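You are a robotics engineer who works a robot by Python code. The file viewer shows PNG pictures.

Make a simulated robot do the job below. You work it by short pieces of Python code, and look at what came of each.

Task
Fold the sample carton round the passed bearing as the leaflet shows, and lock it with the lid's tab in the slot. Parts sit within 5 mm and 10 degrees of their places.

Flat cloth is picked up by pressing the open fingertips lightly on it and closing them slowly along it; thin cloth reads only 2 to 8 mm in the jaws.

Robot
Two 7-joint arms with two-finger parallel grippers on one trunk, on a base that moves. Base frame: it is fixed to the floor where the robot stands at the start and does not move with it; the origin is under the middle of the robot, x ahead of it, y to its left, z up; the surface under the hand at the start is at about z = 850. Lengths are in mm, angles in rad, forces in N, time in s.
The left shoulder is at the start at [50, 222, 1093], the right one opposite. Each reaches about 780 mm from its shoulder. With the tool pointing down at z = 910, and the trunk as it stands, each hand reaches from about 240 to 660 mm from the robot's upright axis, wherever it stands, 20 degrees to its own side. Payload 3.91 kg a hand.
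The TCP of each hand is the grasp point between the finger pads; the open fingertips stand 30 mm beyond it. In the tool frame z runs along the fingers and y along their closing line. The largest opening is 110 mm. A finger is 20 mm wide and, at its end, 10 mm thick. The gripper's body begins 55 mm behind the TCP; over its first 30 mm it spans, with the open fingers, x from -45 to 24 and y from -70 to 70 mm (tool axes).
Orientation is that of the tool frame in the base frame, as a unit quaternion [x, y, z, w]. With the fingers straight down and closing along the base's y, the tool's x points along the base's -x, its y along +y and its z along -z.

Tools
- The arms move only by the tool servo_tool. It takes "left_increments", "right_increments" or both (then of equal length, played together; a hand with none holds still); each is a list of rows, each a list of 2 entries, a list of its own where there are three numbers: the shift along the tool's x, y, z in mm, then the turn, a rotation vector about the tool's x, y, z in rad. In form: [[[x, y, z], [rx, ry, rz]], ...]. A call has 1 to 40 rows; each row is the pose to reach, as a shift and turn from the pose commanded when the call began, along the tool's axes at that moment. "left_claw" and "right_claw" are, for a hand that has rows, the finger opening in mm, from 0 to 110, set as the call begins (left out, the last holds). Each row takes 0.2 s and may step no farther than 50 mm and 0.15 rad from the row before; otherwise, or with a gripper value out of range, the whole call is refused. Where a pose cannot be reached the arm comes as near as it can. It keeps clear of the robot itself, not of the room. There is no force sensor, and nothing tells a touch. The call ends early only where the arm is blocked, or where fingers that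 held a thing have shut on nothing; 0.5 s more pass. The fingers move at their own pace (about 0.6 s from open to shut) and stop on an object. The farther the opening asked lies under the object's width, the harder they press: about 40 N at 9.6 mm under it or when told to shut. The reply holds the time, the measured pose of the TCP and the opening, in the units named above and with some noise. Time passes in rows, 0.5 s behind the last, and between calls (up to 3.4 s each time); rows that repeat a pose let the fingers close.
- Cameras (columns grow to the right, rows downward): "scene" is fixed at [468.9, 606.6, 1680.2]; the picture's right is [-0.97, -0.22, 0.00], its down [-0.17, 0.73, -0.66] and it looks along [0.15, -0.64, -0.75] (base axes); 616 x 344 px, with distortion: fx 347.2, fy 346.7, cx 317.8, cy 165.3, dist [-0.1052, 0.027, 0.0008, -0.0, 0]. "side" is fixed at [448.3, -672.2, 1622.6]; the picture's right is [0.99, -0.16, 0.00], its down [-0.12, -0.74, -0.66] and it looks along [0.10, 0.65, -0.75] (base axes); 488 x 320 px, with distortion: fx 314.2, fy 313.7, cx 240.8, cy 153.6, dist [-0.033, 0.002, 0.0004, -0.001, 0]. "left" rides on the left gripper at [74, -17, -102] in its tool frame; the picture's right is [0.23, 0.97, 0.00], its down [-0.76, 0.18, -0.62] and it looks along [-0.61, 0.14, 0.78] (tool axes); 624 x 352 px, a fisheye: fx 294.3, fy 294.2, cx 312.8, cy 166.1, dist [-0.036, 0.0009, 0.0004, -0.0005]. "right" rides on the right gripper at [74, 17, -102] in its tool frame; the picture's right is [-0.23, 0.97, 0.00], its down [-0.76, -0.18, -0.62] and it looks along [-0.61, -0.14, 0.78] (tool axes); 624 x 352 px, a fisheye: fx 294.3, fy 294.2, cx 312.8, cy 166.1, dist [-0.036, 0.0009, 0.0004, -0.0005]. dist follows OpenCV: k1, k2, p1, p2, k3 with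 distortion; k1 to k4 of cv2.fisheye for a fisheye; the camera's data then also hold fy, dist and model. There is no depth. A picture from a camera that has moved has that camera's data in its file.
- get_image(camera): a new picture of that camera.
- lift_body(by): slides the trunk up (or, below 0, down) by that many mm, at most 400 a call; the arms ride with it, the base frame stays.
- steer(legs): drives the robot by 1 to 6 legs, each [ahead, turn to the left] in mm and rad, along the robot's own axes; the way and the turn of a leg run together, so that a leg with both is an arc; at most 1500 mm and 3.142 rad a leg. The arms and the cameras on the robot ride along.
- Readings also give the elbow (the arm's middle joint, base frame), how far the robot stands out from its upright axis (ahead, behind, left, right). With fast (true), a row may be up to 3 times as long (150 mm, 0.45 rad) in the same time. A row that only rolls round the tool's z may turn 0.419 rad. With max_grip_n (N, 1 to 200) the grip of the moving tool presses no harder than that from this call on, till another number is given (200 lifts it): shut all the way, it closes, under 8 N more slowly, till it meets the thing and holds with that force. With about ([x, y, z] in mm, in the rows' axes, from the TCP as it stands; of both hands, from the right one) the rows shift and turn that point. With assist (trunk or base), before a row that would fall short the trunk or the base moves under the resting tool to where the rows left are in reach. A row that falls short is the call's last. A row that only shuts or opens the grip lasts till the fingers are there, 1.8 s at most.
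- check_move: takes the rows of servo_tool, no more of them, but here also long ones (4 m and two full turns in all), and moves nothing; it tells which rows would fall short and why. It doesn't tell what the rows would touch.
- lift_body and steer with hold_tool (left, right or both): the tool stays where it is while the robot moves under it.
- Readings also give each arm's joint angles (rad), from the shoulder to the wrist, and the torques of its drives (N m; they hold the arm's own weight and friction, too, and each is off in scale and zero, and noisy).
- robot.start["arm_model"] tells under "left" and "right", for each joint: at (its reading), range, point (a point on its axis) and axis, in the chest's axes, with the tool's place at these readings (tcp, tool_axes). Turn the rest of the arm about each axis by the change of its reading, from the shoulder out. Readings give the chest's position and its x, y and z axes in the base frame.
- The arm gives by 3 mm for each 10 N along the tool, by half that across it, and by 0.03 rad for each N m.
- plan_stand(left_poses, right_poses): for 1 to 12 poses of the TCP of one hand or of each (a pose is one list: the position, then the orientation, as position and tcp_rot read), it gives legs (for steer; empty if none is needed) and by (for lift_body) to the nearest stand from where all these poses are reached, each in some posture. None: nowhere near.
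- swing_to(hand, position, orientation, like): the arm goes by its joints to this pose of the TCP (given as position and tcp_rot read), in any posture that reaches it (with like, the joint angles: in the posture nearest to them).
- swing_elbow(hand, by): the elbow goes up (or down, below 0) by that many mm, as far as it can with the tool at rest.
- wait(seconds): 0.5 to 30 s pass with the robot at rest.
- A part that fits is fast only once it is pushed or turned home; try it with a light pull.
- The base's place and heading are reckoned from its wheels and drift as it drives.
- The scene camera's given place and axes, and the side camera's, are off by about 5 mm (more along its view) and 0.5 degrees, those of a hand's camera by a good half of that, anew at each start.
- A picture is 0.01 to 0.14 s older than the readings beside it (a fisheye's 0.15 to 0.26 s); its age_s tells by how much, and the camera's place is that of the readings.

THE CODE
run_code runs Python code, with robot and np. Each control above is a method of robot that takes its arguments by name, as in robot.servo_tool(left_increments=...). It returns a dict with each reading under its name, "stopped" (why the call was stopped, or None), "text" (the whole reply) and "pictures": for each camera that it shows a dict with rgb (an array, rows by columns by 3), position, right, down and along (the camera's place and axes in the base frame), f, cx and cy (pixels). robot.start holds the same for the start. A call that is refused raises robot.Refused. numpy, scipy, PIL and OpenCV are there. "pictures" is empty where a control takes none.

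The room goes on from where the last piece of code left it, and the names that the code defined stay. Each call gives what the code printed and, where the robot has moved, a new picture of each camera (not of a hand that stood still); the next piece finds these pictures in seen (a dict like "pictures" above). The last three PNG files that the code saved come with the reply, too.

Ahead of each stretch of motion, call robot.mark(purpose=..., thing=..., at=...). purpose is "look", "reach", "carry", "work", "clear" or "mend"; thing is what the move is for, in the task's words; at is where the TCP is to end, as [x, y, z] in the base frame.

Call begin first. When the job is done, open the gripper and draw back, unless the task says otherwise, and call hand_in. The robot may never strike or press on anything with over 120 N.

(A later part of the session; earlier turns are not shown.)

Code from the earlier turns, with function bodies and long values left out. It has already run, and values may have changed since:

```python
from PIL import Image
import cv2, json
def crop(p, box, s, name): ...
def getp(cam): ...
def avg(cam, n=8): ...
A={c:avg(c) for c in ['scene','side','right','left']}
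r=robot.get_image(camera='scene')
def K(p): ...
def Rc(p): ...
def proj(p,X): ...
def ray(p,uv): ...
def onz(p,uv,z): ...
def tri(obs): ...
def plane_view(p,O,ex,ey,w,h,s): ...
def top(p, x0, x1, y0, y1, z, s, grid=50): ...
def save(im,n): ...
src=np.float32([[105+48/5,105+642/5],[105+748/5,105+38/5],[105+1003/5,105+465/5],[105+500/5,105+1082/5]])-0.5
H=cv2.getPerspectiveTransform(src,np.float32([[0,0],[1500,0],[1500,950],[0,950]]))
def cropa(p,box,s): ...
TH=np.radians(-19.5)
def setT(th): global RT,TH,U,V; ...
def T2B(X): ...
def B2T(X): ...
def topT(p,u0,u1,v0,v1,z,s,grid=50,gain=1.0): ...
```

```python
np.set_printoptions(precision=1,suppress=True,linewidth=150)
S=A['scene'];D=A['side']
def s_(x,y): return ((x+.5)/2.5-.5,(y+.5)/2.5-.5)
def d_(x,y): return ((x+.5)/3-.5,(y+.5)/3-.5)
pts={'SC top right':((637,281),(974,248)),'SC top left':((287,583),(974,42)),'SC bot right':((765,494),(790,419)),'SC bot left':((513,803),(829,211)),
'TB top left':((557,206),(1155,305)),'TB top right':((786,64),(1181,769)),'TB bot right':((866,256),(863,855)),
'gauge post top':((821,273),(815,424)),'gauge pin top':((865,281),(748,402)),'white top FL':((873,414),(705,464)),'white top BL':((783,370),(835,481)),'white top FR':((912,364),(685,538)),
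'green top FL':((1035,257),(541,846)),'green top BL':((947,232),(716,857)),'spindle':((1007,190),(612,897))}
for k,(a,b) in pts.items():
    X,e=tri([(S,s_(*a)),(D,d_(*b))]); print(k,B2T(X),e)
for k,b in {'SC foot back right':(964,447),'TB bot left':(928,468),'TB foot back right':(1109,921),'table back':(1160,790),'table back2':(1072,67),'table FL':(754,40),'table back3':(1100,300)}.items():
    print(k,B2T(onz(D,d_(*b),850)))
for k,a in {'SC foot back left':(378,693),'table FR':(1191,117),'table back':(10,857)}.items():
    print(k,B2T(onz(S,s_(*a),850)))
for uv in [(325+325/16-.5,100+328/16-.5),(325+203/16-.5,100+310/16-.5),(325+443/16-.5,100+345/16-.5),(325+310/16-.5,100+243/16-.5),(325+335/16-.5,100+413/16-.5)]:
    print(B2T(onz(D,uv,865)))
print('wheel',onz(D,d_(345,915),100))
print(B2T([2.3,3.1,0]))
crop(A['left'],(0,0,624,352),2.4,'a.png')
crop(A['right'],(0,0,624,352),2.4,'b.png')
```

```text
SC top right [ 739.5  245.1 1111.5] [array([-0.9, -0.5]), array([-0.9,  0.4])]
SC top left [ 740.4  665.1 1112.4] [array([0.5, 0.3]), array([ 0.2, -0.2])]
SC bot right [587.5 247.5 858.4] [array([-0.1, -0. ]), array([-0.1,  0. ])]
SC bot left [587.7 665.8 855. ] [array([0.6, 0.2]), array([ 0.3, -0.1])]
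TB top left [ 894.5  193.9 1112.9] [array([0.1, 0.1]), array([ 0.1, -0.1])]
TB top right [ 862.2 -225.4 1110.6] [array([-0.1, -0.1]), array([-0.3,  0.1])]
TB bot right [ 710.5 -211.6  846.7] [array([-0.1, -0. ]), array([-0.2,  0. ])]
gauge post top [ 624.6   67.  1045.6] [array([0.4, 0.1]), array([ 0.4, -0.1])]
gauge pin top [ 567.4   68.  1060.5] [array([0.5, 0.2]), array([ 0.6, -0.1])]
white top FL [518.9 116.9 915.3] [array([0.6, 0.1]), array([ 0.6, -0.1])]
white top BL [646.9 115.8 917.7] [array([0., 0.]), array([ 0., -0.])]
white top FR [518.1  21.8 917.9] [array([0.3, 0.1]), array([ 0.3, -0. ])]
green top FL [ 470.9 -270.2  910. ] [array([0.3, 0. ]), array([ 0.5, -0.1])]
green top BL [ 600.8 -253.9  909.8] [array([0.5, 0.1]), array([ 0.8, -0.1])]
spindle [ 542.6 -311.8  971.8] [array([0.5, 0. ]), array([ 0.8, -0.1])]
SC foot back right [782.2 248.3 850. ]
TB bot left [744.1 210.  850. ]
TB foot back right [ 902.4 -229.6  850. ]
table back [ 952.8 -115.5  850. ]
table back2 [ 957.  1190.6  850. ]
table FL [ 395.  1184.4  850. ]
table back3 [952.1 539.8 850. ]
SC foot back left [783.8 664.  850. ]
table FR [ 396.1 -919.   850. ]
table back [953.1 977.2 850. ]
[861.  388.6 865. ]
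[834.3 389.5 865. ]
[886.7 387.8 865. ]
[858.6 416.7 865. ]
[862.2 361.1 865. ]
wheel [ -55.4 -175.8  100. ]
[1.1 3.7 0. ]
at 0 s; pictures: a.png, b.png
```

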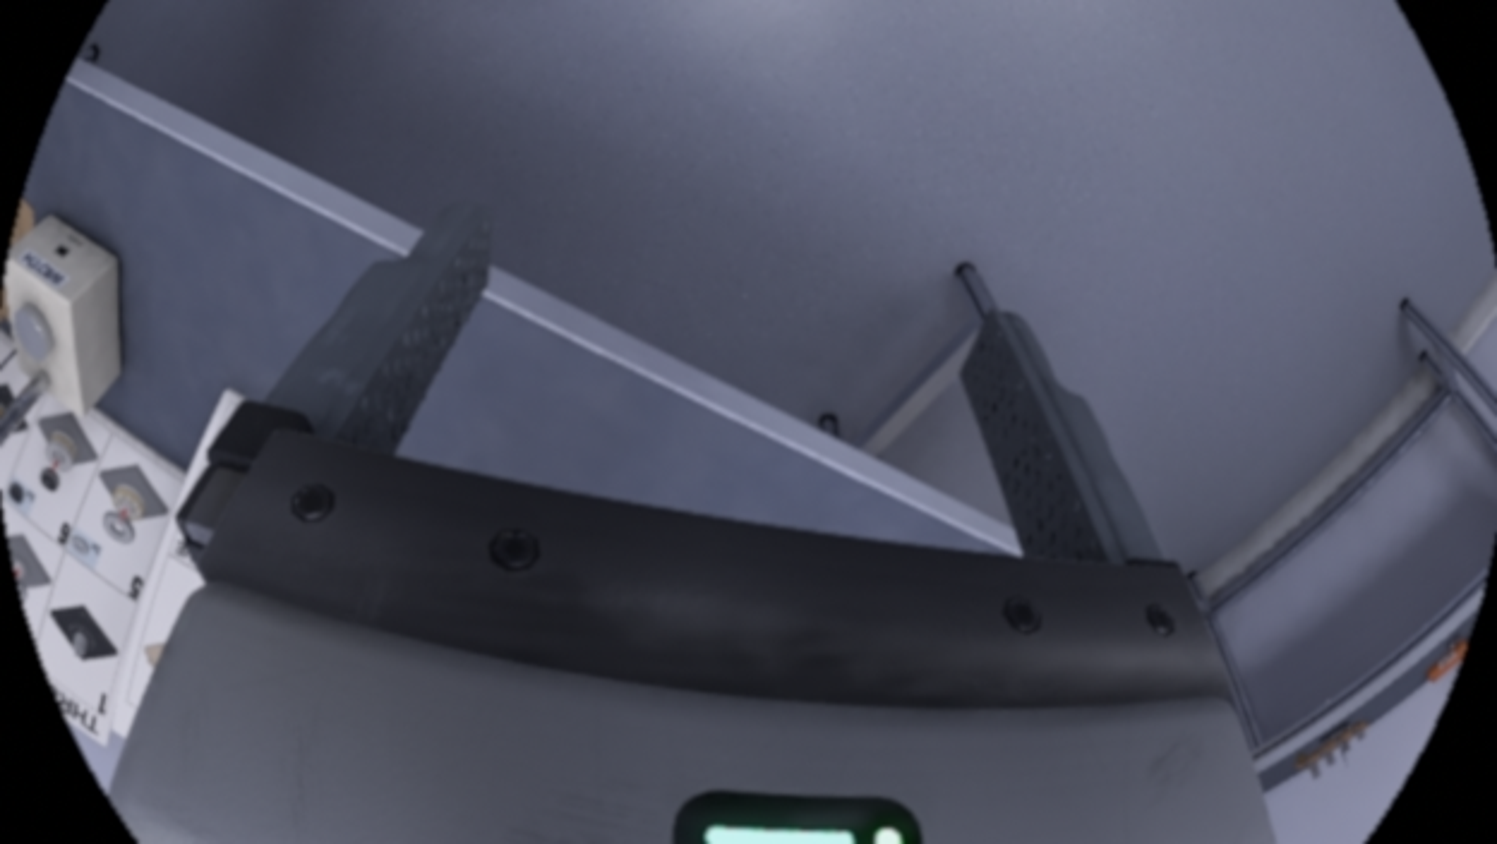

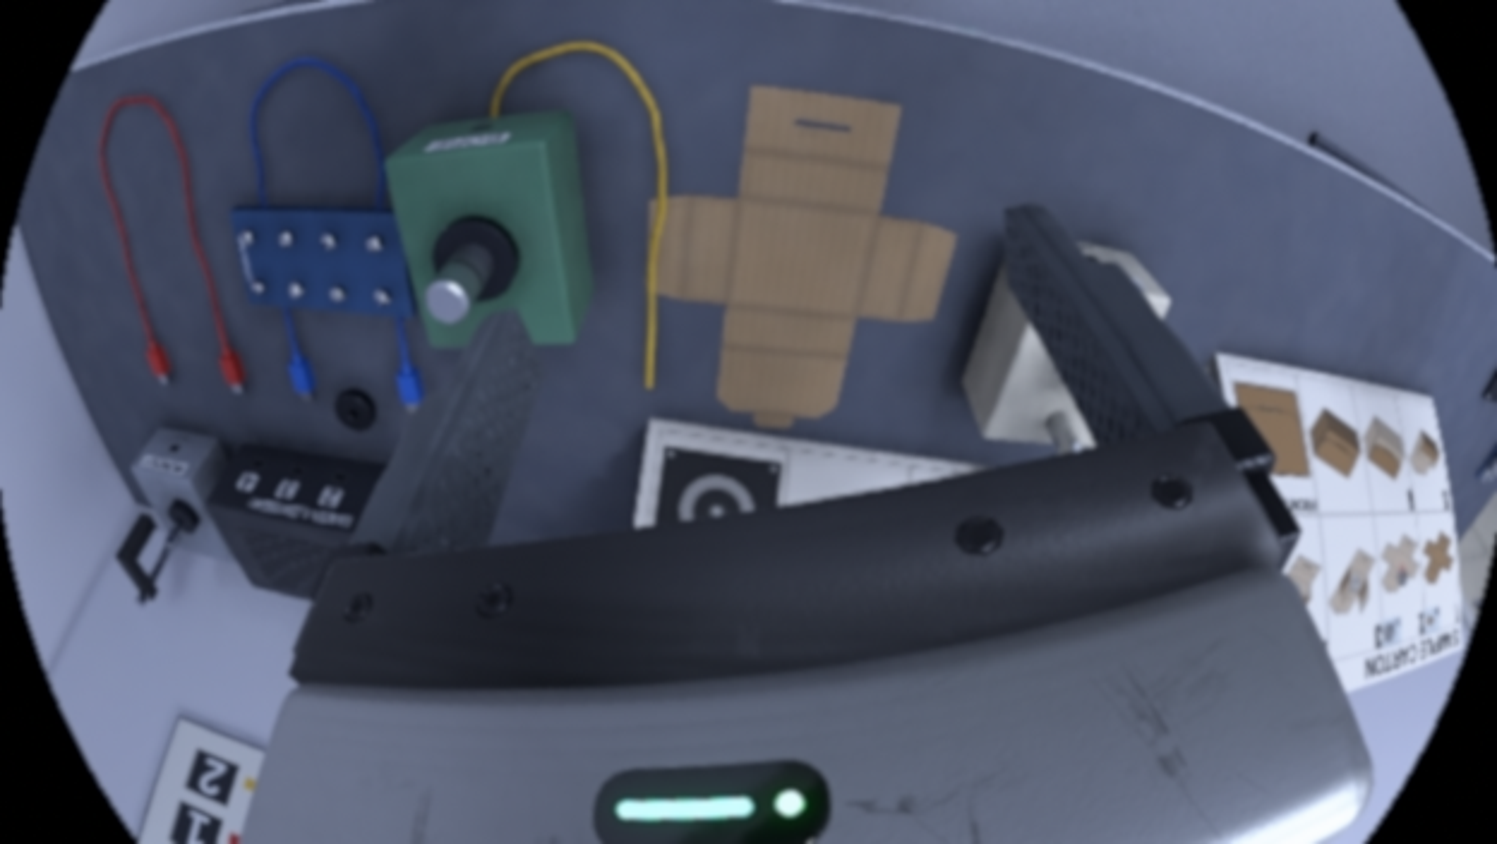

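```python
from scipy.spatial.transform import Rotation as Rot
st=robot.start
def toolcam(p,pos,q):
    R=Rot.from_quat(q).as_matrix(); c=dict(p)
    c['position']=R.T@(p['position']-np.array(pos))
    for k in ['right','down','along']: c[k]=R.T@p[k]
    return c
ims=[]
for h in ['left','right']:
    c=toolcam(A[h],st[h+'_position'],st[h+'_tcp_rot']); print(c['position'],np.round(c['right'],4).tolist(),np.round(c['down'],4).tolist(),np.round(c['along'],4).tolist())
    for y in [-55,55]:
        im=plane_view(c,[-25,y,50],[1,0,0],[0,0,-1],50,110,7)
        im=np.clip(im*2.0,0,255).astype(np.uint8)
        for x in (-10,0,10):
            for z in range(-50,41,10): cv2.drawMarker(im,(int((x+25)*7),int((50-z)*7)),(0,255,0) if z!=30 else (255,0,0),cv2.MARKER_CROSS,5,1)
        ims.append(im)
save(np.hstack(ims),'a.png')
save(np.hstack([np.clip(cropa(A['side'],(95,55,195,225),6)*1.4,0,255).astype(np.uint8),np.clip(cropa(A['scene'],(410,0,490,85),12)*1.4,0,255).astype(np.uint8)]),'b.png')
save(np.hstack([np.clip(cropa(A['left'],(130,75,220,175),8)*1.8,0,255).astype(np.uint8),np.clip(cropa(A['left'],(390,115,480,215),8)*1.8,0,255).astype(np.uint8)]),'c.png')
```

```text
[  74.3  -16.4 -100.8] [0.2253, 0.9743, -0.004] [-0.7619, 0.1736, -0.6239] [-0.6071, 0.1435, 0.7815]
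[  75.    16.  -104.8] [-0.2266, 0.974, -0.0005] [-0.7623, -0.1776, -0.6222] [-0.6063, -0.1405, 0.7828]
at 0 s; pictures: a.png, b.png, c.png
```

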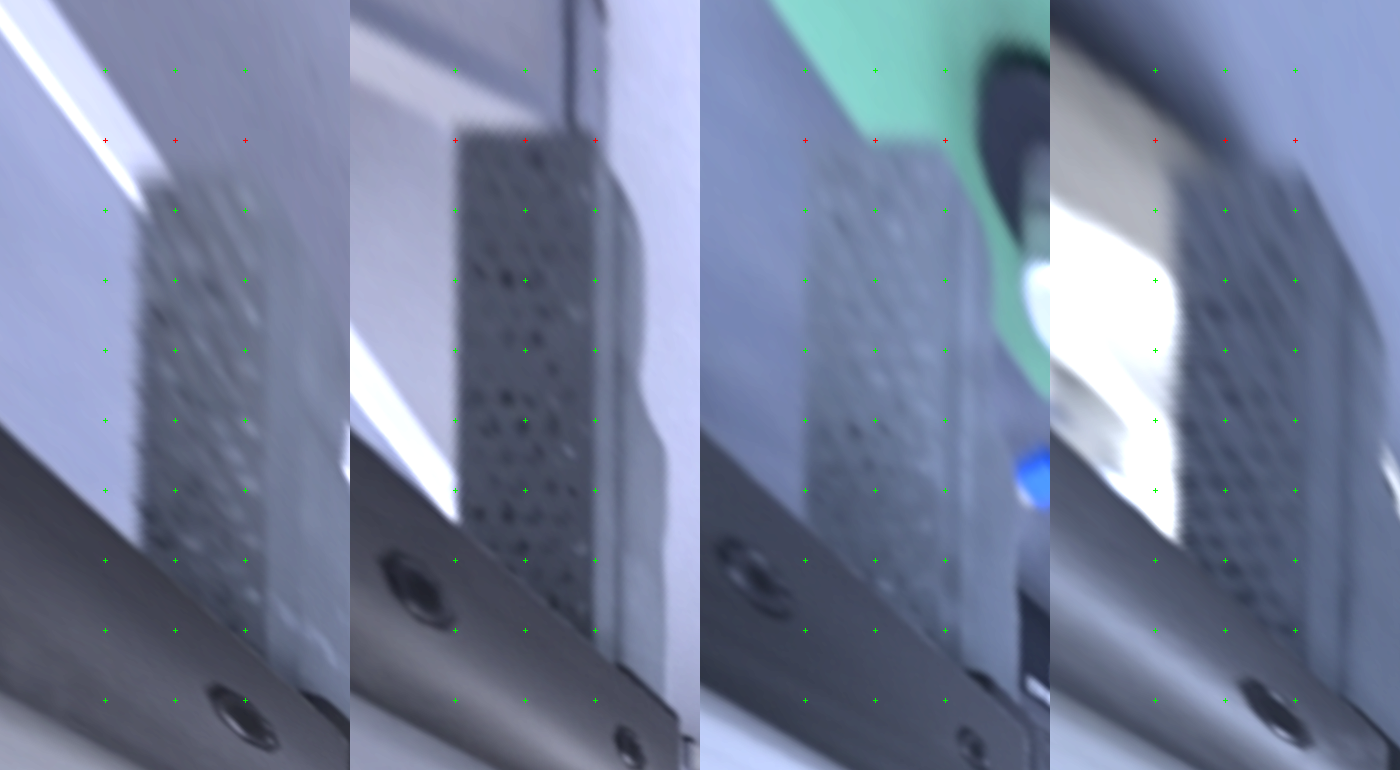

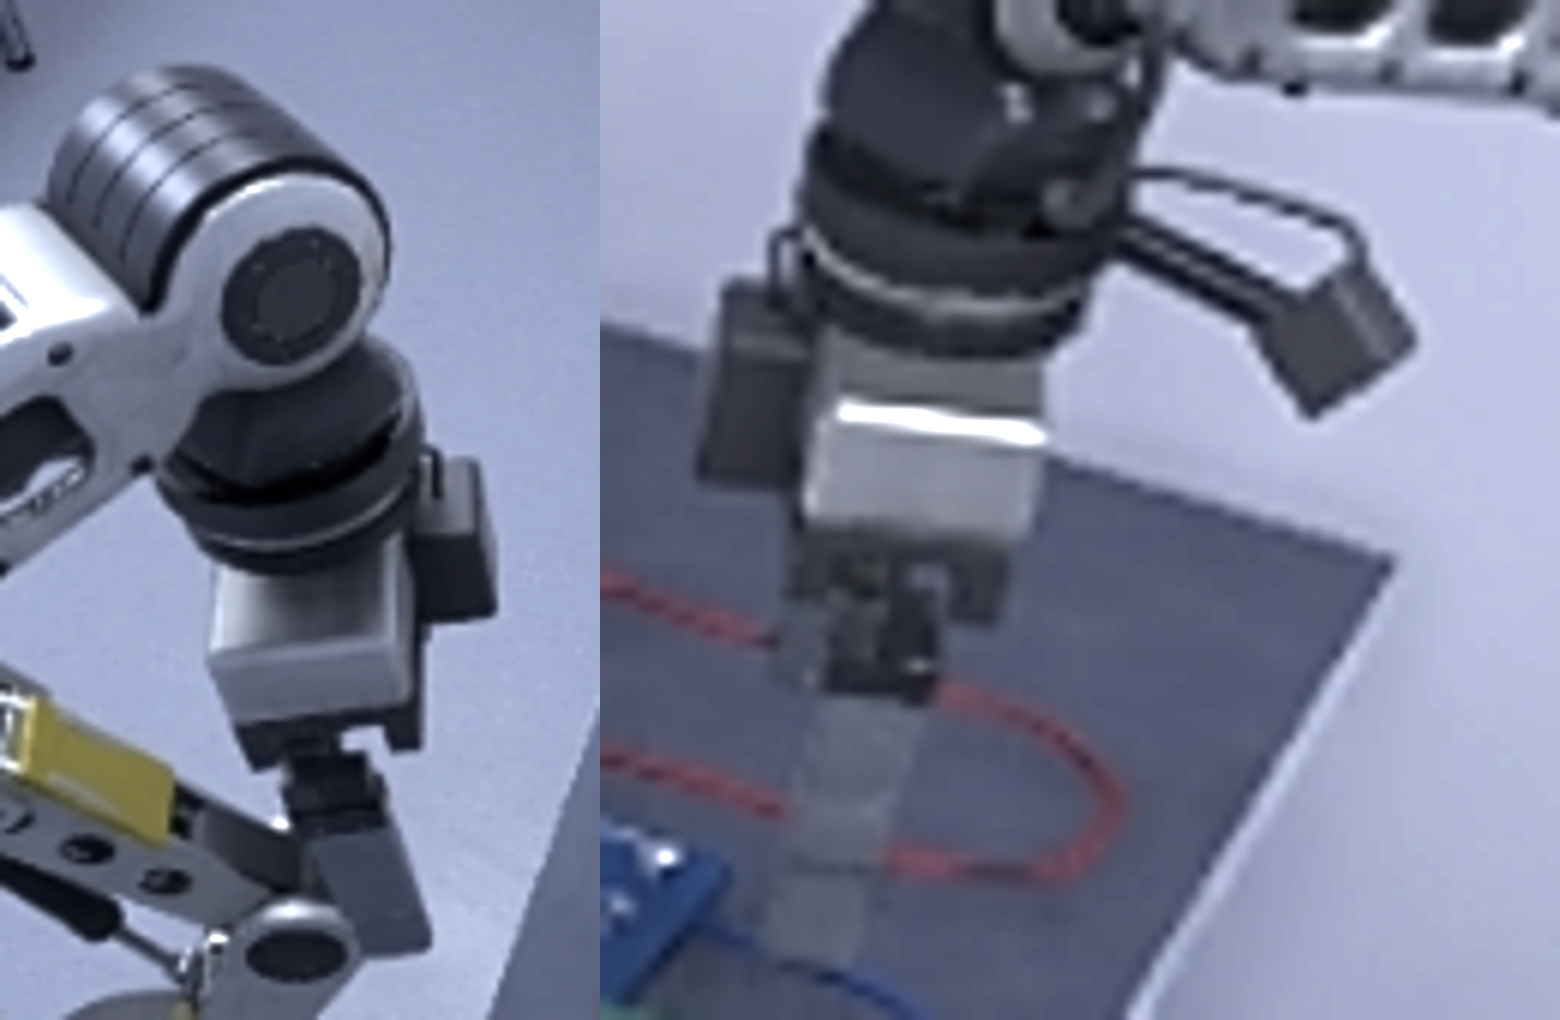

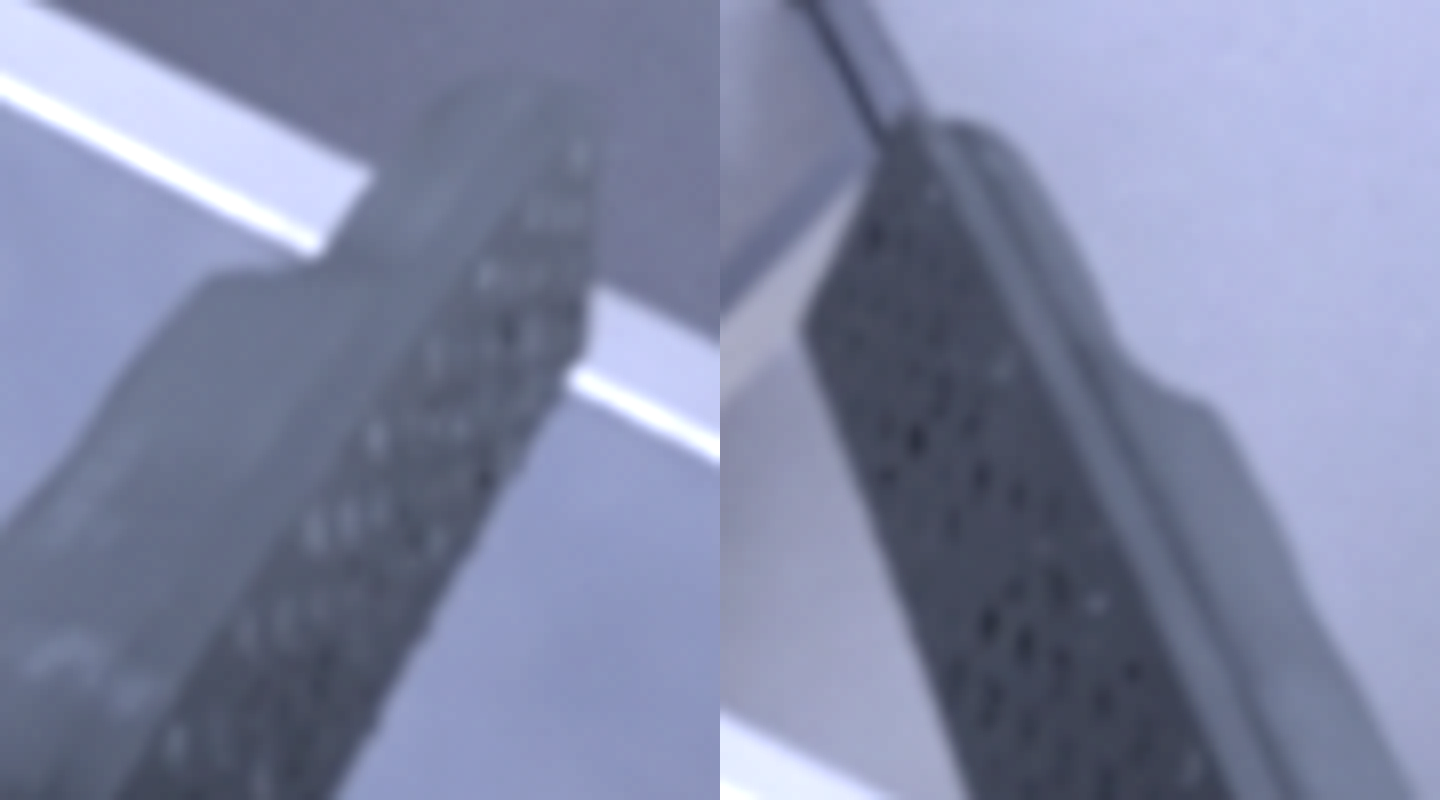

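```python
from scipy.optimize import least_squares
def sym(p,uvL,uvR):
    f=lambda x: np.r_[proj(p,[x[0],x[1]+3,x[2]])-uvL,proj(p,[x[0],-x[1]+3,x[2]])-uvR]
    s=least_squares(f,[100,150,500]); return s.x,s.fun
print('knee',sym(D,d_(425,630),d_(425,770)))
print('wheel',sym(D,d_(365,695),d_(345,915)))
# overlay of guide lines on the fixed pictures
def draw(p,lines,s=2.5,box=None,gain=1.0):
    box=box or (0,0,p['rgb'].shape[1],p['rgb'].shape[0])
    im=np.clip(cropa(p,box,s)*float(gain),0,255).astype(np.uint8)
    for L,col in lines:
        L=np.asarray(L,float); Q=np.vstack([np.linspace(L[i],L[i+1],12) for i in range(len(L)-1)])
        uv=(proj(p,Q)-box[:2]+.5)*s-.5
        cv2.polylines(im,[np.round(uv*16).astype(np.int32)],False,col,1,cv2.LINE_AA,4)
    return im
L=[]
for z,c in [(850,(0,255,0)),(700,(255,0,0))]:
    L.append(([[100,200,z],[100,-200,z],[-290,-200,z],[-290,200,z],[100,200,z]],c))
L.append(([[0,0,0],[0,0,1400]],(0,255,255)))
L.append(([[50,222,1093],[50,-222,1093],st['right_elbow'],[354.6,-301.8,1348],st['right_position']],(255,0,255)))
L.append(([[50,222,1093],st['left_elbow'],[358.9,384.9,1286],st['left_position']],(255,0,255)))
save(draw(D,L,3),'a.png'); save(draw(S,L,2.5),'b.png')
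AM=st['arm_model']
def fk(h,q):
    m=AM[h]; R=np.eye(3); t=np.zeros(3); pts=[]; axs=[]
    for i in range(7):
        p=np.array(m['point'][i]); a=np.array(m['axis'][i]); a=a/np.linalg.norm(a)
        pts.append(R@p+t); axs.append(R@a)
        Ri=cv2.Rodrigues(a*(q[i]-m['at'][i]))[0]
        t=R@(p-Ri@p)+t; R=R@Ri
    return R@np.array(m['tcp'])+t, R@np.array(m['tool_axes']).T, np.array(pts), np.array(axs)
for h in ['left','right']:
    o=fk(h,np.zeros(7)); print(h,o[0],'\n',o[1],'\n',o[2],'\n',o[3])
def Rtool(yaw_deg):
    # tool down; yaw measured in the table frame (0: camera toward the robot, fingers close along v)
    return Rot.from_euler('z',TH+np.radians(yaw_deg)).as_matrix()@np.diag([-1.,1,-1])
for yaw in (0,90,-90):
    ps=list(T2B([861,389,882]))+list(Rot.from_matrix(Rtool(yaw)).as_quat())
    print(yaw,robot.plan_stand(right_poses=[ps])['text'],'|',robot.plan_stand(left_poses=[ps])['text'])
```

```text
knee (array([132. , 108.4, 412.9]), array([ 1.2,  0.1, -1.1, -0.1]))
wheel (array([-50.2, 184.1, 116.6]), array([ 0.1,  0. , -0.1, -0. ]))
left [  50.   222.3 -775.7] 
 [[-1.  0. -0.]
 [ 0.  1.  0.]
 [ 0.  0. -1.]] 
 [[  50.   157.8    0. ]
 [  50.   222.2    0. ]
 [  50.   222.2  -89.3]
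 [  69.9  222.2 -297.7]
 [  50.   222.2 -389.9]
 [  50.   222.2 -585.7]
 [  50.   222.3 -640.7]] 
 [[ 0. -1.  0.]
 [ 1.  0. -0.]
 [ 0. -0.  1.]
 [-0. -1. -0.]
 [ 0. -0.  1.]
 [-0. -1. -0.]
 [ 0. -0.  1.]]
right [  49.9 -222.2 -775.7] 
 [[-1.  0.  0.]
 [ 0.  1.  0.]
 [-0.  0. -1.]] 
 [[  50.  -157.8    0. ]
 [  50.  -222.2    0. ]
 [  50.  -222.2  -89.3]
 [  70.  -222.2 -297.7]
 [  50.  -222.1 -389.8]
 [  50.  -222.2 -585.7]
 [  50.  -222.2 -640.7]] 
 [[ 0. -1.  0.]
 [-1.  0. -0.]
 [ 0.  0. -1.]
 [-0. -1.  0.]
 [ 0.  0. -1.]
 [-0. -1. -0.]
 [ 0.  0. -1.]]
0 legs: [[0.0, 0.644], [375.0, 0.0], [0.0, 0.403]]
by: 0.0 | legs: [[0.0, 0.321], [237.2, 0.0], [0.0, -1.368]]
by: 0.0
90 legs: [[0.0, 0.644], [375.0, 0.0], [0.0, 0.403]]
by: 0.0 | legs: [[0.0, 0.321], [237.2, 0.0], [0.0, -1.368]]
by: 0.0
-90 legs: [[0.0, 0.644], [375.0, 0.0], [0.0, 0.403]]
by: 0.0 | legs: [[0.0, 0.321], [237.2, 0.0], [0.0, -1.368]]
by: 0.0
at 0 s; pictures: scene, side, a.png, b.png
```

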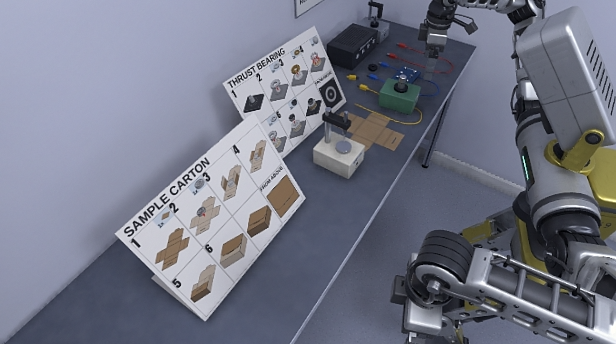

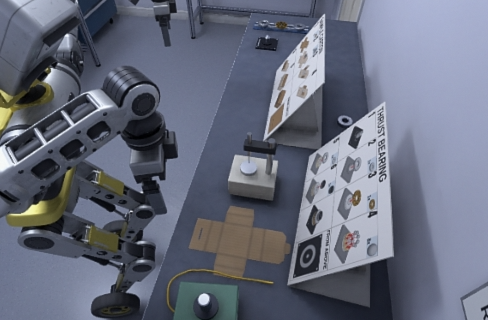

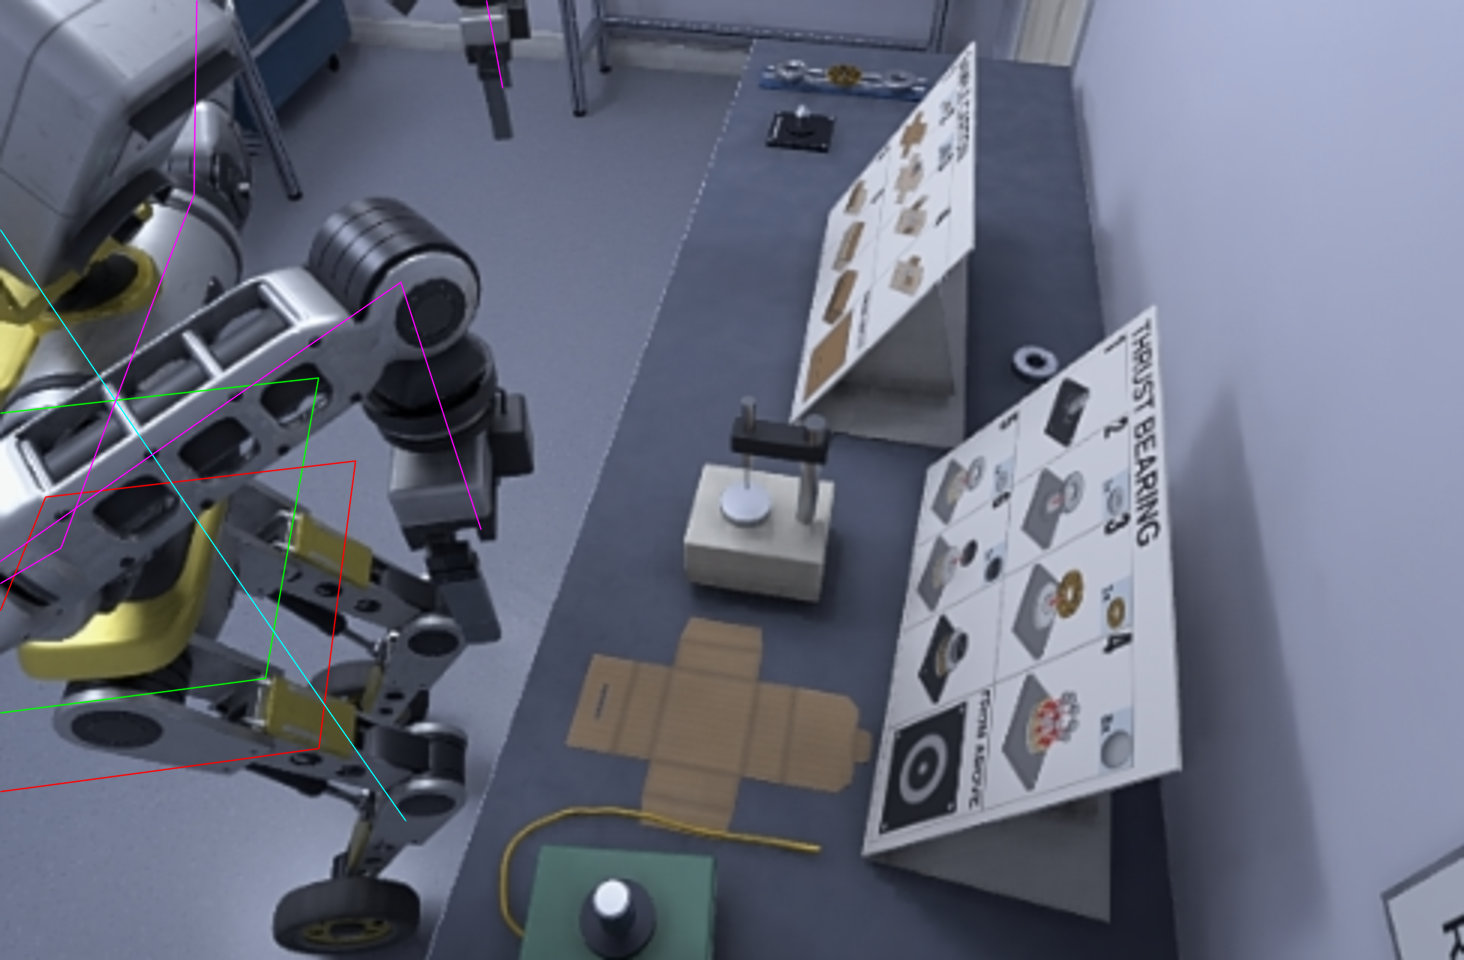

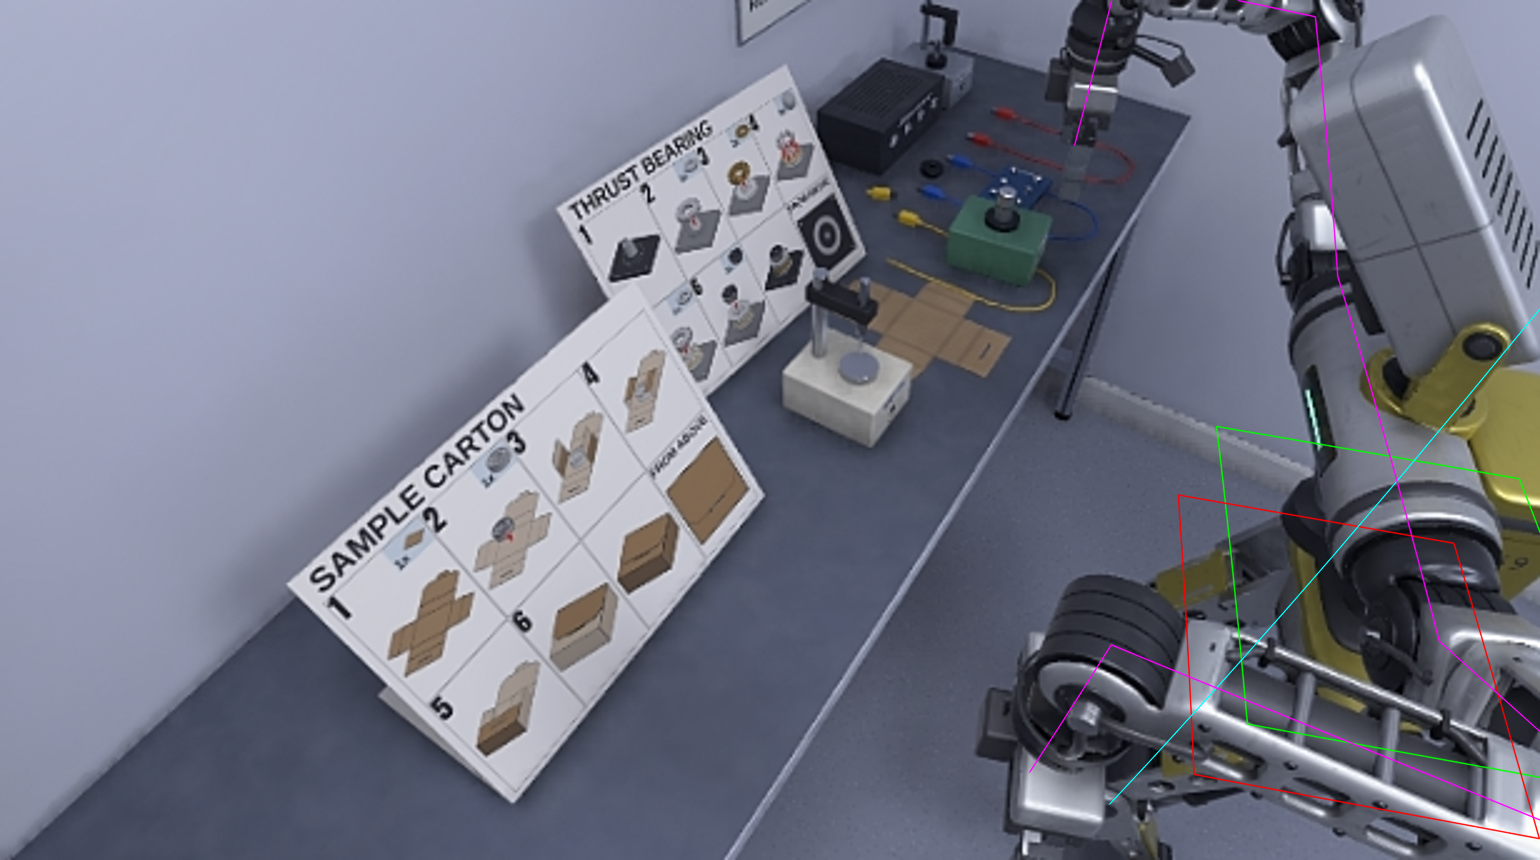

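```python
r=robot.get_image(camera='right'); print(r.keys())
np.set_printoptions(precision=2,suppress=True,linewidth=160)
for h in ['right','left']:
    print([getp(h)['position'].tolist() for i in range(3)])
r=robot.check_move(right_increments=[[[-138,0,275],[0,0,0.34]]]); print(r.keys(), r['text'])
def wrap(a): return (a+np.pi)%(2*np.pi)-np.pi
def ik(h,p,R,q0,elb=None):
    rg=np.array(AM[h]['range'])
    def f(q):
        t,Q,pts,_=fk(h,q)
        e=[t-p,300*Rot.from_matrix(Q@R.T).as_rotvec(),0.3*(q-q0)]
        if elb is not None: e.append(0.03*(pts[3]-elb))
        return np.concatenate(e)
    s=least_squares(f,np.clip(q0,rg[:,0]+1e-3,rg[:,1]-1e-3),bounds=(rg[:,0],rg[:,1]))
    return s.x,np.linalg.norm(s.fun[:6])
def segd(P,a,b):
    d=b-a; t=np.clip((P-a)@d/(d@d),0,1); return np.linalg.norm(P-a-t[:,None]*d,axis=1)
SCtop=np.linspace([740,245,1112],[740,665,1112],85)
TBtop=np.linspace([894,194,1113],[862,-225,1111],85)
for phi,ch in [(55,300),(55,320),(50,300),(60,330),(45,300),(40,300),(40,320)]:
  for lift in (0,140):
    a=np.radians(19.5+phi/2); c=np.array([1+ch*np.cos(a),4+ch*np.sin(a),1092.5+lift]); Rz=Rot.from_euler('z',np.radians(19.5+phi)).as_matrix()
    sh=c+Rz@[50,-222,0]; w=np.array([861,389,1072.]); d=np.linalg.norm(w-sh); n=(w-sh)/d
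    x=(298.4**2-288.7**2+d*d)/(2*d); rr=np.sqrt(298.4**2-x*x); up=np.array([0,0,1.])-n[2]*n; up/=np.linalg.norm(up); sd=np.cross(n,up)
    out=[]
    for sw in (0,20,40,60):
        e=sh+n*x+rr*(np.cos(np.radians(sw))*up+np.sin(np.radians(sw))*sd)
        q,err=ik('right',Rz.T@(np.array([861,389,882.])-c),Rz.T@RT.T@Rtool(90),np.array(AM['right']['at']),Rz.T@(e-c))
        e2=c+Rz@fk('right',q)[2][3]
        out.append((sw,int(segd(SCtop,e2,w).min()),int(np.linalg.norm(e2-e)),round(err,1)))
    print(phi,ch,lift,c[:2],'hip u',int((c+Rz@[30,-160,0])[0]),'d',int(d),out,q)
```

```text
dict_keys(['stopped', 'text', 'taken', 'pictures'])
[[280.1, -285.7, 1261.6], [280.1, -285.7, 1261.6], [280.1, -285.7, 1261.6]]
[[284.9, 368.6, 1196.5], [284.9, 368.6, 1196.5], [284.9, 368.6, 1196.5]]
dict_keys(['stopped', 'text', 'every row is in reach', 'pictures']) every row is in reach
55 300 0 [205.6  223.41] hip u 367 d 463 [(0, 40, 178, np.float64(99.7)), (20, 40, 120, np.float64(99.7)), (40, 40, 58, np.float64(99.7)), (60, 40, 14, np.float64(99.7))] [ 0.01  1.91 -0.45  1.84 -1.57  1.07 -3.  ]
55 300 140 [205.6  223.41] hip u 367 d 490 [(0, 82, 95, np.float64(76.5)), (20, 82, 40, np.float64(76.5)), (40, 82, 31, np.float64(76.5)), (60, 82, 84, np.float64(76.5))] [-0.8   1.97 -0.18  1.66 -1.57  0.54 -3.  ]
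55 320 0 [219.24 238.03] hip u 381 d 445 [(0, 54, 270, np.float64(102.3)), (20, 54, 220, np.float64(102.3)), (40, 55, 163, np.float64(102.3)), (60, 55, 101, np.float64(102.3))] [-1.15  1.46  1.08  1.86 -1.78  1.55 -3.  ]
55 320 140 [219.24 238.03] hip u 381 d 473 [(0, 87, 93, np.float64(68.8)), (20, 87, 34, np.float64(68.8)), (40, 87, 34, np.float64(68.8)), (60, 87, 93, np.float64(68.8))] [-0.73  1.98 -0.28  1.71 -1.57  0.5  -3.  ]
50 300 0 [214.98 214.27] hip u 375 d 468 [(0, 43, 192, np.float64(92.4)), (20, 43, 136, np.float64(92.4)), (40, 43, 76, np.float64(92.4)), (60, 43, 18, np.float64(92.4))] [-0.43  1.87  0.09  1.79 -1.57  1.16 -3.  ]
50 300 140 [214.98 214.27] hip u 375 d 494 [(0, 83, 111, np.float64(73.5)), (20, 83, 57, np.float64(73.5)), (40, 83, 21, np.float64(73.5)), (60, 83, 64, np.float64(73.5))] [-1.03  2.02  0.16  1.62 -1.57  0.64 -3.  ]
60 330 0 [215.32 254.93] hip u 378 d 437 [(0, 57, 287, np.float64(116.8)), (20, 57, 239, np.float64(116.8)), (40, 57, 184, np.float64(116.8)), (60, 57, 123, np.float64(116.8))] [-1.15  1.28  1.15  1.92 -1.83  1.64 -3.  ]
60 330 140 [215.32 254.93] hip u 378 d 465 [(0, 59, 190, np.float64(92.6)), (20, 59, 138, np.float64(92.6)), (40, 59, 82, np.float64(92.6)), (60, 59, 28, np.float64(92.6))] [-1.15  1.45  0.54  1.68 -1.94  1.   -3.  ]
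45 300 0 [223.94 204.74] hip u 381 d 477 [(0, 49, 197, np.float64(86.9)), (20, 49, 144, np.float64(86.9)), (40, 49, 86, np.float64(86.9)), (60, 49, 29, np.float64(86.9))] [-0.89  1.92  0.6   1.73 -1.57  1.22 -3.  ]
45 300 140 [223.94 204.74] hip u 381 d 503 [(0, 84, 113, np.float64(72.3)), (20, 84, 61, np.float64(72.3)), (40, 84, 27, np.float64(72.2)), (60, 84, 63, np.float64(72.3))] [-1.15  2.14  0.32  1.59 -1.53  0.67 -3.  ]
40 300 0 [232.49 194.82] hip u 385 d 489 [(0, 54, 196, np.float64(83.7)), (20, 54, 146, np.float64(83.7)), (40, 54, 91, np.float64(83.7)), (60, 54, 36, np.float64(83.7))] [-1.15  2.04  0.91  1.66 -1.57  1.26 -3.  ]
40 300 140 [232.49 194.82] hip u 385 d 514 [(0, 85, 102, np.float64(76.3)), (20, 85, 59, np.float64(76.3)), (40, 85, 48, np.float64(76.3)), (60, 85, 85, np.float64(76.3))] [-1.15  2.33  0.29  1.58 -1.43  0.6  -3.  ]
40 320 0 [247.92 207.55] hip u 401 d 469 [(0, 62, 211, np.float64(74.9)), (20, 62, 157, np.float64(74.9)), (40, 62, 99, np.float64(74.9)), (60, 62, 39, np.float64(74.9))] [-1.13  2.    0.91  1.71 -1.57  1.28 -3.  ]
40 320 140 [247.92 207.55] hip u 401 d 495 [(0, 91, 108, np.float64(65.3)), (20, 91, 56, np.float64(65.3)), (40, 91, 34, np.float64(65.3)), (60, 91, 78, np.float64(65.3))] [-1.15  2.3   0.31  1.62 -1.45  0.62 -3.  ]
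at 0 s; pictures: scene, side
```

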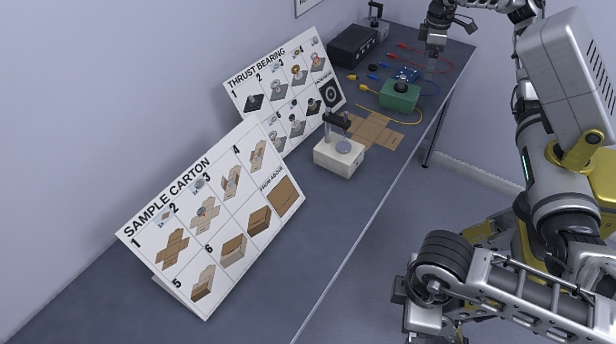

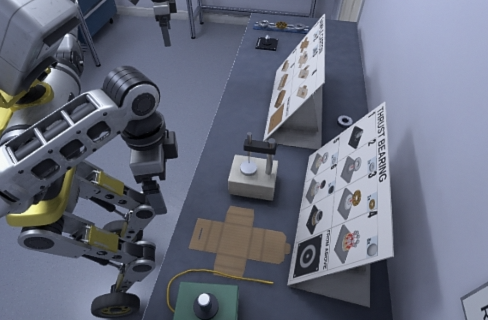

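```python
for phi,ch in [(65,330),(55,300),(55,320),(50,300),(45,300),(40,300)]:
  for lift in (0,140):
    a=np.radians(19.5+phi/2); c=np.array([1+ch*np.cos(a),4+ch*np.sin(a),1092.5+lift]); Rz=Rot.from_euler('z',np.radians(19.5+phi)).as_matrix()
    sh=c+Rz@[50,-222,0]; w=np.array([861,389,1072.]); d=np.linalg.norm(w-sh); n=(w-sh)/d
    x=(298.4**2-288.7**2+d*d)/(2*d); rr=np.sqrt(298.4**2-x*x); up=np.array([0,0,1.])-n[2]*n; up/=np.linalg.norm(up); sd=np.cross(n,up)
    out=[]
    for sw in (0,20,60,40):
        e=sh+n*x+rr*(np.cos(np.radians(sw))*up+np.sin(np.radians(sw))*sd)
        q,err=ik('right',Rz.T@(np.array([861,389,882.])-c),Rz.T@RT.T@Rtool(-90),np.array([-.2,2.,0,1.6,-1.2,1,-1]),Rz.T@(e-c))
        e2=c+Rz@fk('right',q)[2][3]
        out.append((sw,int(segd(SCtop,e,w).min()),int(segd(SCtop,e2,w).min()),int(np.linalg.norm(e2-e)),float(round(err,1))))
    print(phi,ch,lift,c[:2],'hip u',int((c+Rz@[30,-160,0])[0]),'d',int(d),out,q)
save(np.hstack([np.clip(cropa(A['right'],(150,120,240,230),8)*2.2,0,255).astype(np.uint8),np.clip(cropa(A['right'],(405,78,495,188),8)*2.2,0,255).astype(np.uint8)]),'c.png')
```

```text
65 330 0 [204.17 264.04] hip u 366 d 442 [(0, 57, 58, 1, 0.0), (20, 58, 58, 0, 0.0), (60, 30, 31, 1, 0.0), (40, 51, 51, 0, 0.0)] [ 0.37  2.14 -1.17  1.57 -0.91  0.95 -0.75]
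65 330 140 [204.17 264.04] hip u 366 d 469 [(0, 81, 81, 1, 0.0), (20, 82, 82, 0, 0.0), (60, 62, 63, 3, 0.0), (40, 77, 77, 2, 0.0)] [ 0.49  1.81 -1.42  1.42 -1.08  0.74 -0.68]
55 300 0 [205.6  223.41] hip u 367 d 463 [(0, 54, 54, 1, 0.0), (20, 57, 57, 0, 0.0), (60, 36, 36, 0, 0.0), (40, 53, 53, 0, 0.0)] [-0.3   2.08 -0.42  1.46 -0.88  0.99 -0.63]
55 300 140 [205.6  223.41] hip u 367 d 490 [(0, 76, 69, 152, 0.2), (20, 80, 69, 100, 0.1), (60, 66, 61, 13, 0.0), (40, 77, 69, 46, 0.1)] [ 1.91  1.42 -2.57  1.3  -1.31  0.95 -0.5 ]
55 320 0 [219.24 238.03] hip u 381 d 445 [(0, 59, 59, 1, 0.0), (20, 63, 63, 0, 0.0), (60, 43, 43, 0, 0.0), (40, 59, 59, 0, 0.0)] [-0.18  2.1  -0.53  1.56 -0.91  0.96 -0.6 ]
55 320 140 [219.24 238.03] hip u 381 d 473 [(0, 82, 71, 178, 0.3), (20, 86, 71, 123, 0.2), (60, 72, 65, 20, 0.0), (40, 84, 71, 65, 0.1)] [ 1.97  1.52 -2.57  1.4  -1.44  0.99 -0.44]
50 300 0 [214.98 214.27] hip u 375 d 468 [(0, 53, 54, 1, 0.0), (20, 58, 58, 0, 0.0), (60, 42, 42, 0, 0.0), (40, 55, 55, 0, 0.0)] [-0.55  2.14 -0.13  1.43 -0.87  1.   -0.58]
50 300 140 [214.98 214.27] hip u 375 d 494 [(0, 76, 78, 20, 0.1), (20, 80, 80, 0, 0.0), (60, 69, 80, 72, 0.3), (40, 79, 80, 19, 0.1)] [-1.15  2.09  0.18  1.27 -0.86  0.74 -0.61]
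45 300 0 [223.94 204.74] hip u 381 d 477 [(0, 52, 56, 27, 0.0), (20, 58, 58, 0, 0.0), (60, 46, 46, 0, 0.0), (40, 56, 56, 0, 0.0)] [-0.76  2.23  0.11  1.38 -0.86  1.01 -0.55]
45 300 140 [223.94 204.74] hip u 381 d 503 [(0, 74, 81, 49, 13.4), (20, 79, 82, 17, 13.4), (60, 70, 82, 114, 13.4), (40, 79, 82, 63, 13.4)] [-1.15  2.38  0.    1.3  -0.5   0.62 -0.75]
40 300 0 [232.49 194.82] hip u 385 d 489 [(0, 49, 55, 53, 0.0), (20, 56, 56, 0, 0.0), (60, 48, 48, 1, 0.0), (40, 54, 54, 0, 0.0)] [-0.92  2.35  0.29  1.31 -0.84  1.04 -0.52]
40 300 140 [232.49 194.82] hip u 385 d 514 [(0, 71, 81, 52, 29.8), (20, 77, 81, 39, 29.8), (60, 69, 81, 125, 29.8), (40, 77, 81, 78, 29.8)] [-1.15  2.55  0.    1.33 -0.4   0.6  -0.75]
at 0 s; pictures: c.png
```

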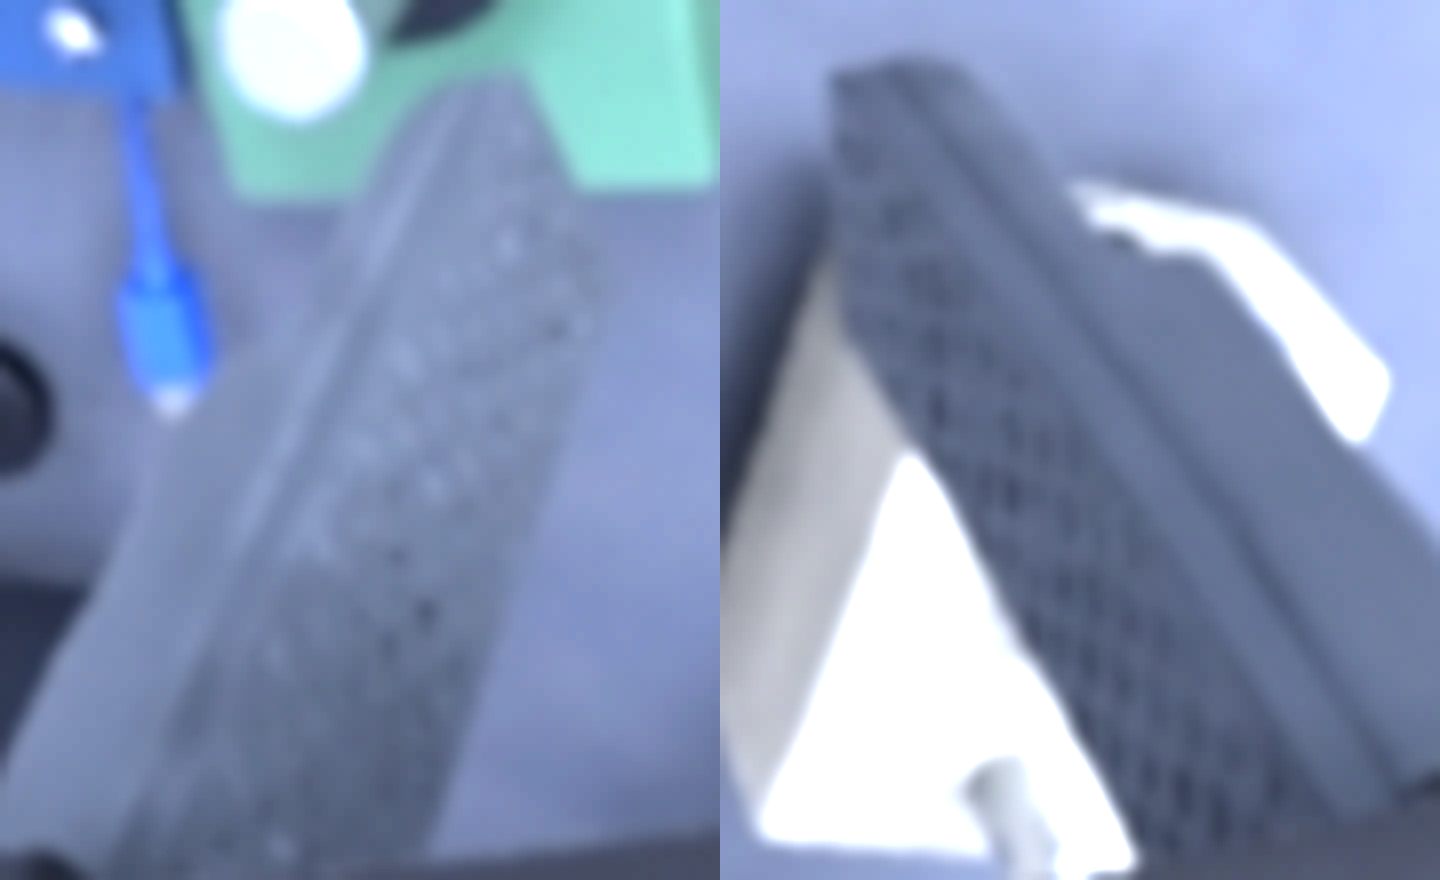

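```python
from scipy.spatial.transform import Slerp
CMD={h:[np.array(st[h+'_position'],float),np.diag([-1.,1,-1])] for h in ['left','right']}
LOG=[]; last=st
def Rt(yaw,tu=0,tv=0):
    """tool orientation in the table frame: down, yaw, then turned about u by tu and about v by tv (deg)"""
    return Rot.from_euler('y',tv,degrees=True).as_matrix()@Rot.from_euler('x',tu,degrees=True).as_matrix()@Rot.from_euler('z',yaw,degrees=True).as_matrix()@np.diag([-1.,1,-1])
def cmdT(h): return B2T(CMD[h][0]),RT.T@CMD[h][1]
def meas(h,r=None):
    r=r or last
    return B2T(r[h+'_position']),RT.T@Rot.from_quat(r[h+'_tcp_rot']).as_matrix()
def rows_of(h,poses):
    p0,R0=CMD[h]
    return [[(R0.T@(T2B(p)-p0)).tolist(),Rot.from_matrix(R0.T@RT@R).as_rotvec().tolist()] for p,R in poses]
def path(h,way,v=35,w=0.11,start=None,ease=True,n=None,smooth=0):
    """table-frame waypoints -> rows of poses, eased at both ends"""
    W=[start or cmdT(h)]+[(np.array(p,float),R) for p,R in way]
    c=[max(np.linalg.norm(b[0]-a[0])/v,Rot.from_matrix(a[1].T@b[1]).magnitude()/w,1e-3) for a,b in zip(W,W[1:])]
    s=np.r_[0,np.cumsum(c)]
    N=n or int(np.ceil(s[-1]+(1.4 if ease else 0)))
    wt=np.ones(N)
    if ease and N>=4: wt[0]=.55; wt[-1]=.35; wt[-2]=.75
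    elif ease and N>=2: wt[-1]=.6
    t=np.minimum(np.cumsum(wt)/wt.sum()*s[-1],s[-1])
    sl=Slerp(s,Rot.from_matrix([x[1] for x in W]))
    P=np.array([np.interp(t,s,[x[0][k] for x in W]) for k in range(3)]).T
    for i in range(smooth):
        Q=np.vstack([W[0][0],P]); P[:-1]=.25*Q[:-2]+.5*Q[1:-1]+.25*Q[2:]
    return list(zip(P,sl(t).as_matrix()))
def report(h,r=None):
    r=r or last
    p,R=meas(h,r); pc,Rcm=cmdT(h)
    print(h,'t',r['t'],'pos',p,'err',p-pc,'rot err deg',np.degrees(Rot.from_matrix(R@Rcm.T).as_rotvec()),'open',r[h+'_opening'],'stopped',r['stopped'])
    print('   q',r[h+'_joint angles'],'tau',r[h+'_joint torques'],'elbow',B2T(r[h+'_elbow']),'chest',r['chest position'])
def run(right=None,left=None,rc=None,lc=None,quiet=False,**kw):
    global last
    a=dict(kw); L={'right':right,'left':left}
    n=max(len(x) for x in L.values() if x)
    for h,c in (('right',rc),('left',lc)):
        if L[h]:
            L[h]=list(L[h])+[L[h][-1]]*(n-len(L[h]))
            a[h+'_increments']=rows_of(h,L[h])
            if c is not None: a[h+'_claw']=c
    r=robot.servo_tool(**a); last=r
    for h in L:
        if L[h]:
            CMD[h]=[T2B(L[h][-1][0]),RT@L[h][-1][1]]
            if not quiet: report(h,r)
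    LOG.append((r,{h:[x.copy() for x in CMD[h]] for h in CMD}))
    if r['stopped']: print(r['text']); raise RuntimeError('stopped')
    return r
def chk(right=None,left=None):
    a={}
    n=max(len(x) for x in (right,left) if x)
    for h,x in (('right',right),('left',left)):
        if x: a[h+'_increments']=rows_of(h,list(x)+[x[-1]]*(n-len(x)))
    t=robot.check_move(**a)['text']; print('check:',t); return t.startswith('every row is in reach')
def mark(pu,th,p): robot.mark(purpose=pu,thing=th,at=[float(x) for x in T2B(p)])
pa=path('right',[([545,-125,1030],Rt(-70)),([566,-121,925],Rt(-90))],w=0.13,smooth=2)
if chk(pa):
    mark('reach','sample carton',[566,-121,881])
    r=run(pa,rc=56); print(r['text'],r['pictures'].keys())
```

```text
check: every row is in reach
right t 3.9 pos [ 564.92 -121.07  925.1 ] err [-1.08 -0.07  0.1 ] rot err deg [ 0.07  0.09 -0.13] open 56.3 stopped None
   q [-0.92, 2.433, 0.614, 1.524, -1.014, 1.161, -0.771] tau [13.15, 2.84, 4.83, -3.32, -0.03, -0.1, -0.05] elbow [ 367.58 -300.75 1220.7 ] chest [0.2, 0.6, 1092.4]
t: 3.9
left_position: [359.4, 385.0, 1095.7]
left_tcp_rot: [-0.001, 1.0, -0.001, 0.001]
left_opening: 110.0
left_joint angles: [-0.044, 2.25, 0.195, 1.782, 2.26, -1.543, 0.288]
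left_joint torques: [6.23, 6.55, 4.54, -2.83, -0.06, 0.0, -0.08]
left_elbow: [80.1, 450.4, 1279.5]
right_position: [492.1, -302.7, 925.1]
right_tcp_rot: [0.817, 0.576, 0.0, -0.001]
right_opening: 56.3
right_joint angles: [-0.92, 2.433, 0.614, 1.524, -1.014, 1.161, -0.771]
right_joint torques: [13.15, 2.84, 4.83, -3.32, -0.03, -0.1, -0.05]
right_elbow: [246.1, -406.2, 1220.7]
right joints allow a turn about the tool's z of: [3.84, -2.269]
trunk travel left (down, up): [-335.0, 148.0]
robot x, y, heading: [2.3, 3.1, 0.001]
stands out: [558.0, 293.0, 522.0, 480.0]
chest position: [0.2, 0.6, 1092.4]
chest axes: [[1.0, 0.0, -0.0001], [0.0, 1.0, -0.0001], [0.0001, 0.0001, 1.0]] dict_keys([])
at 4 s; pictures: scene, right, side
```

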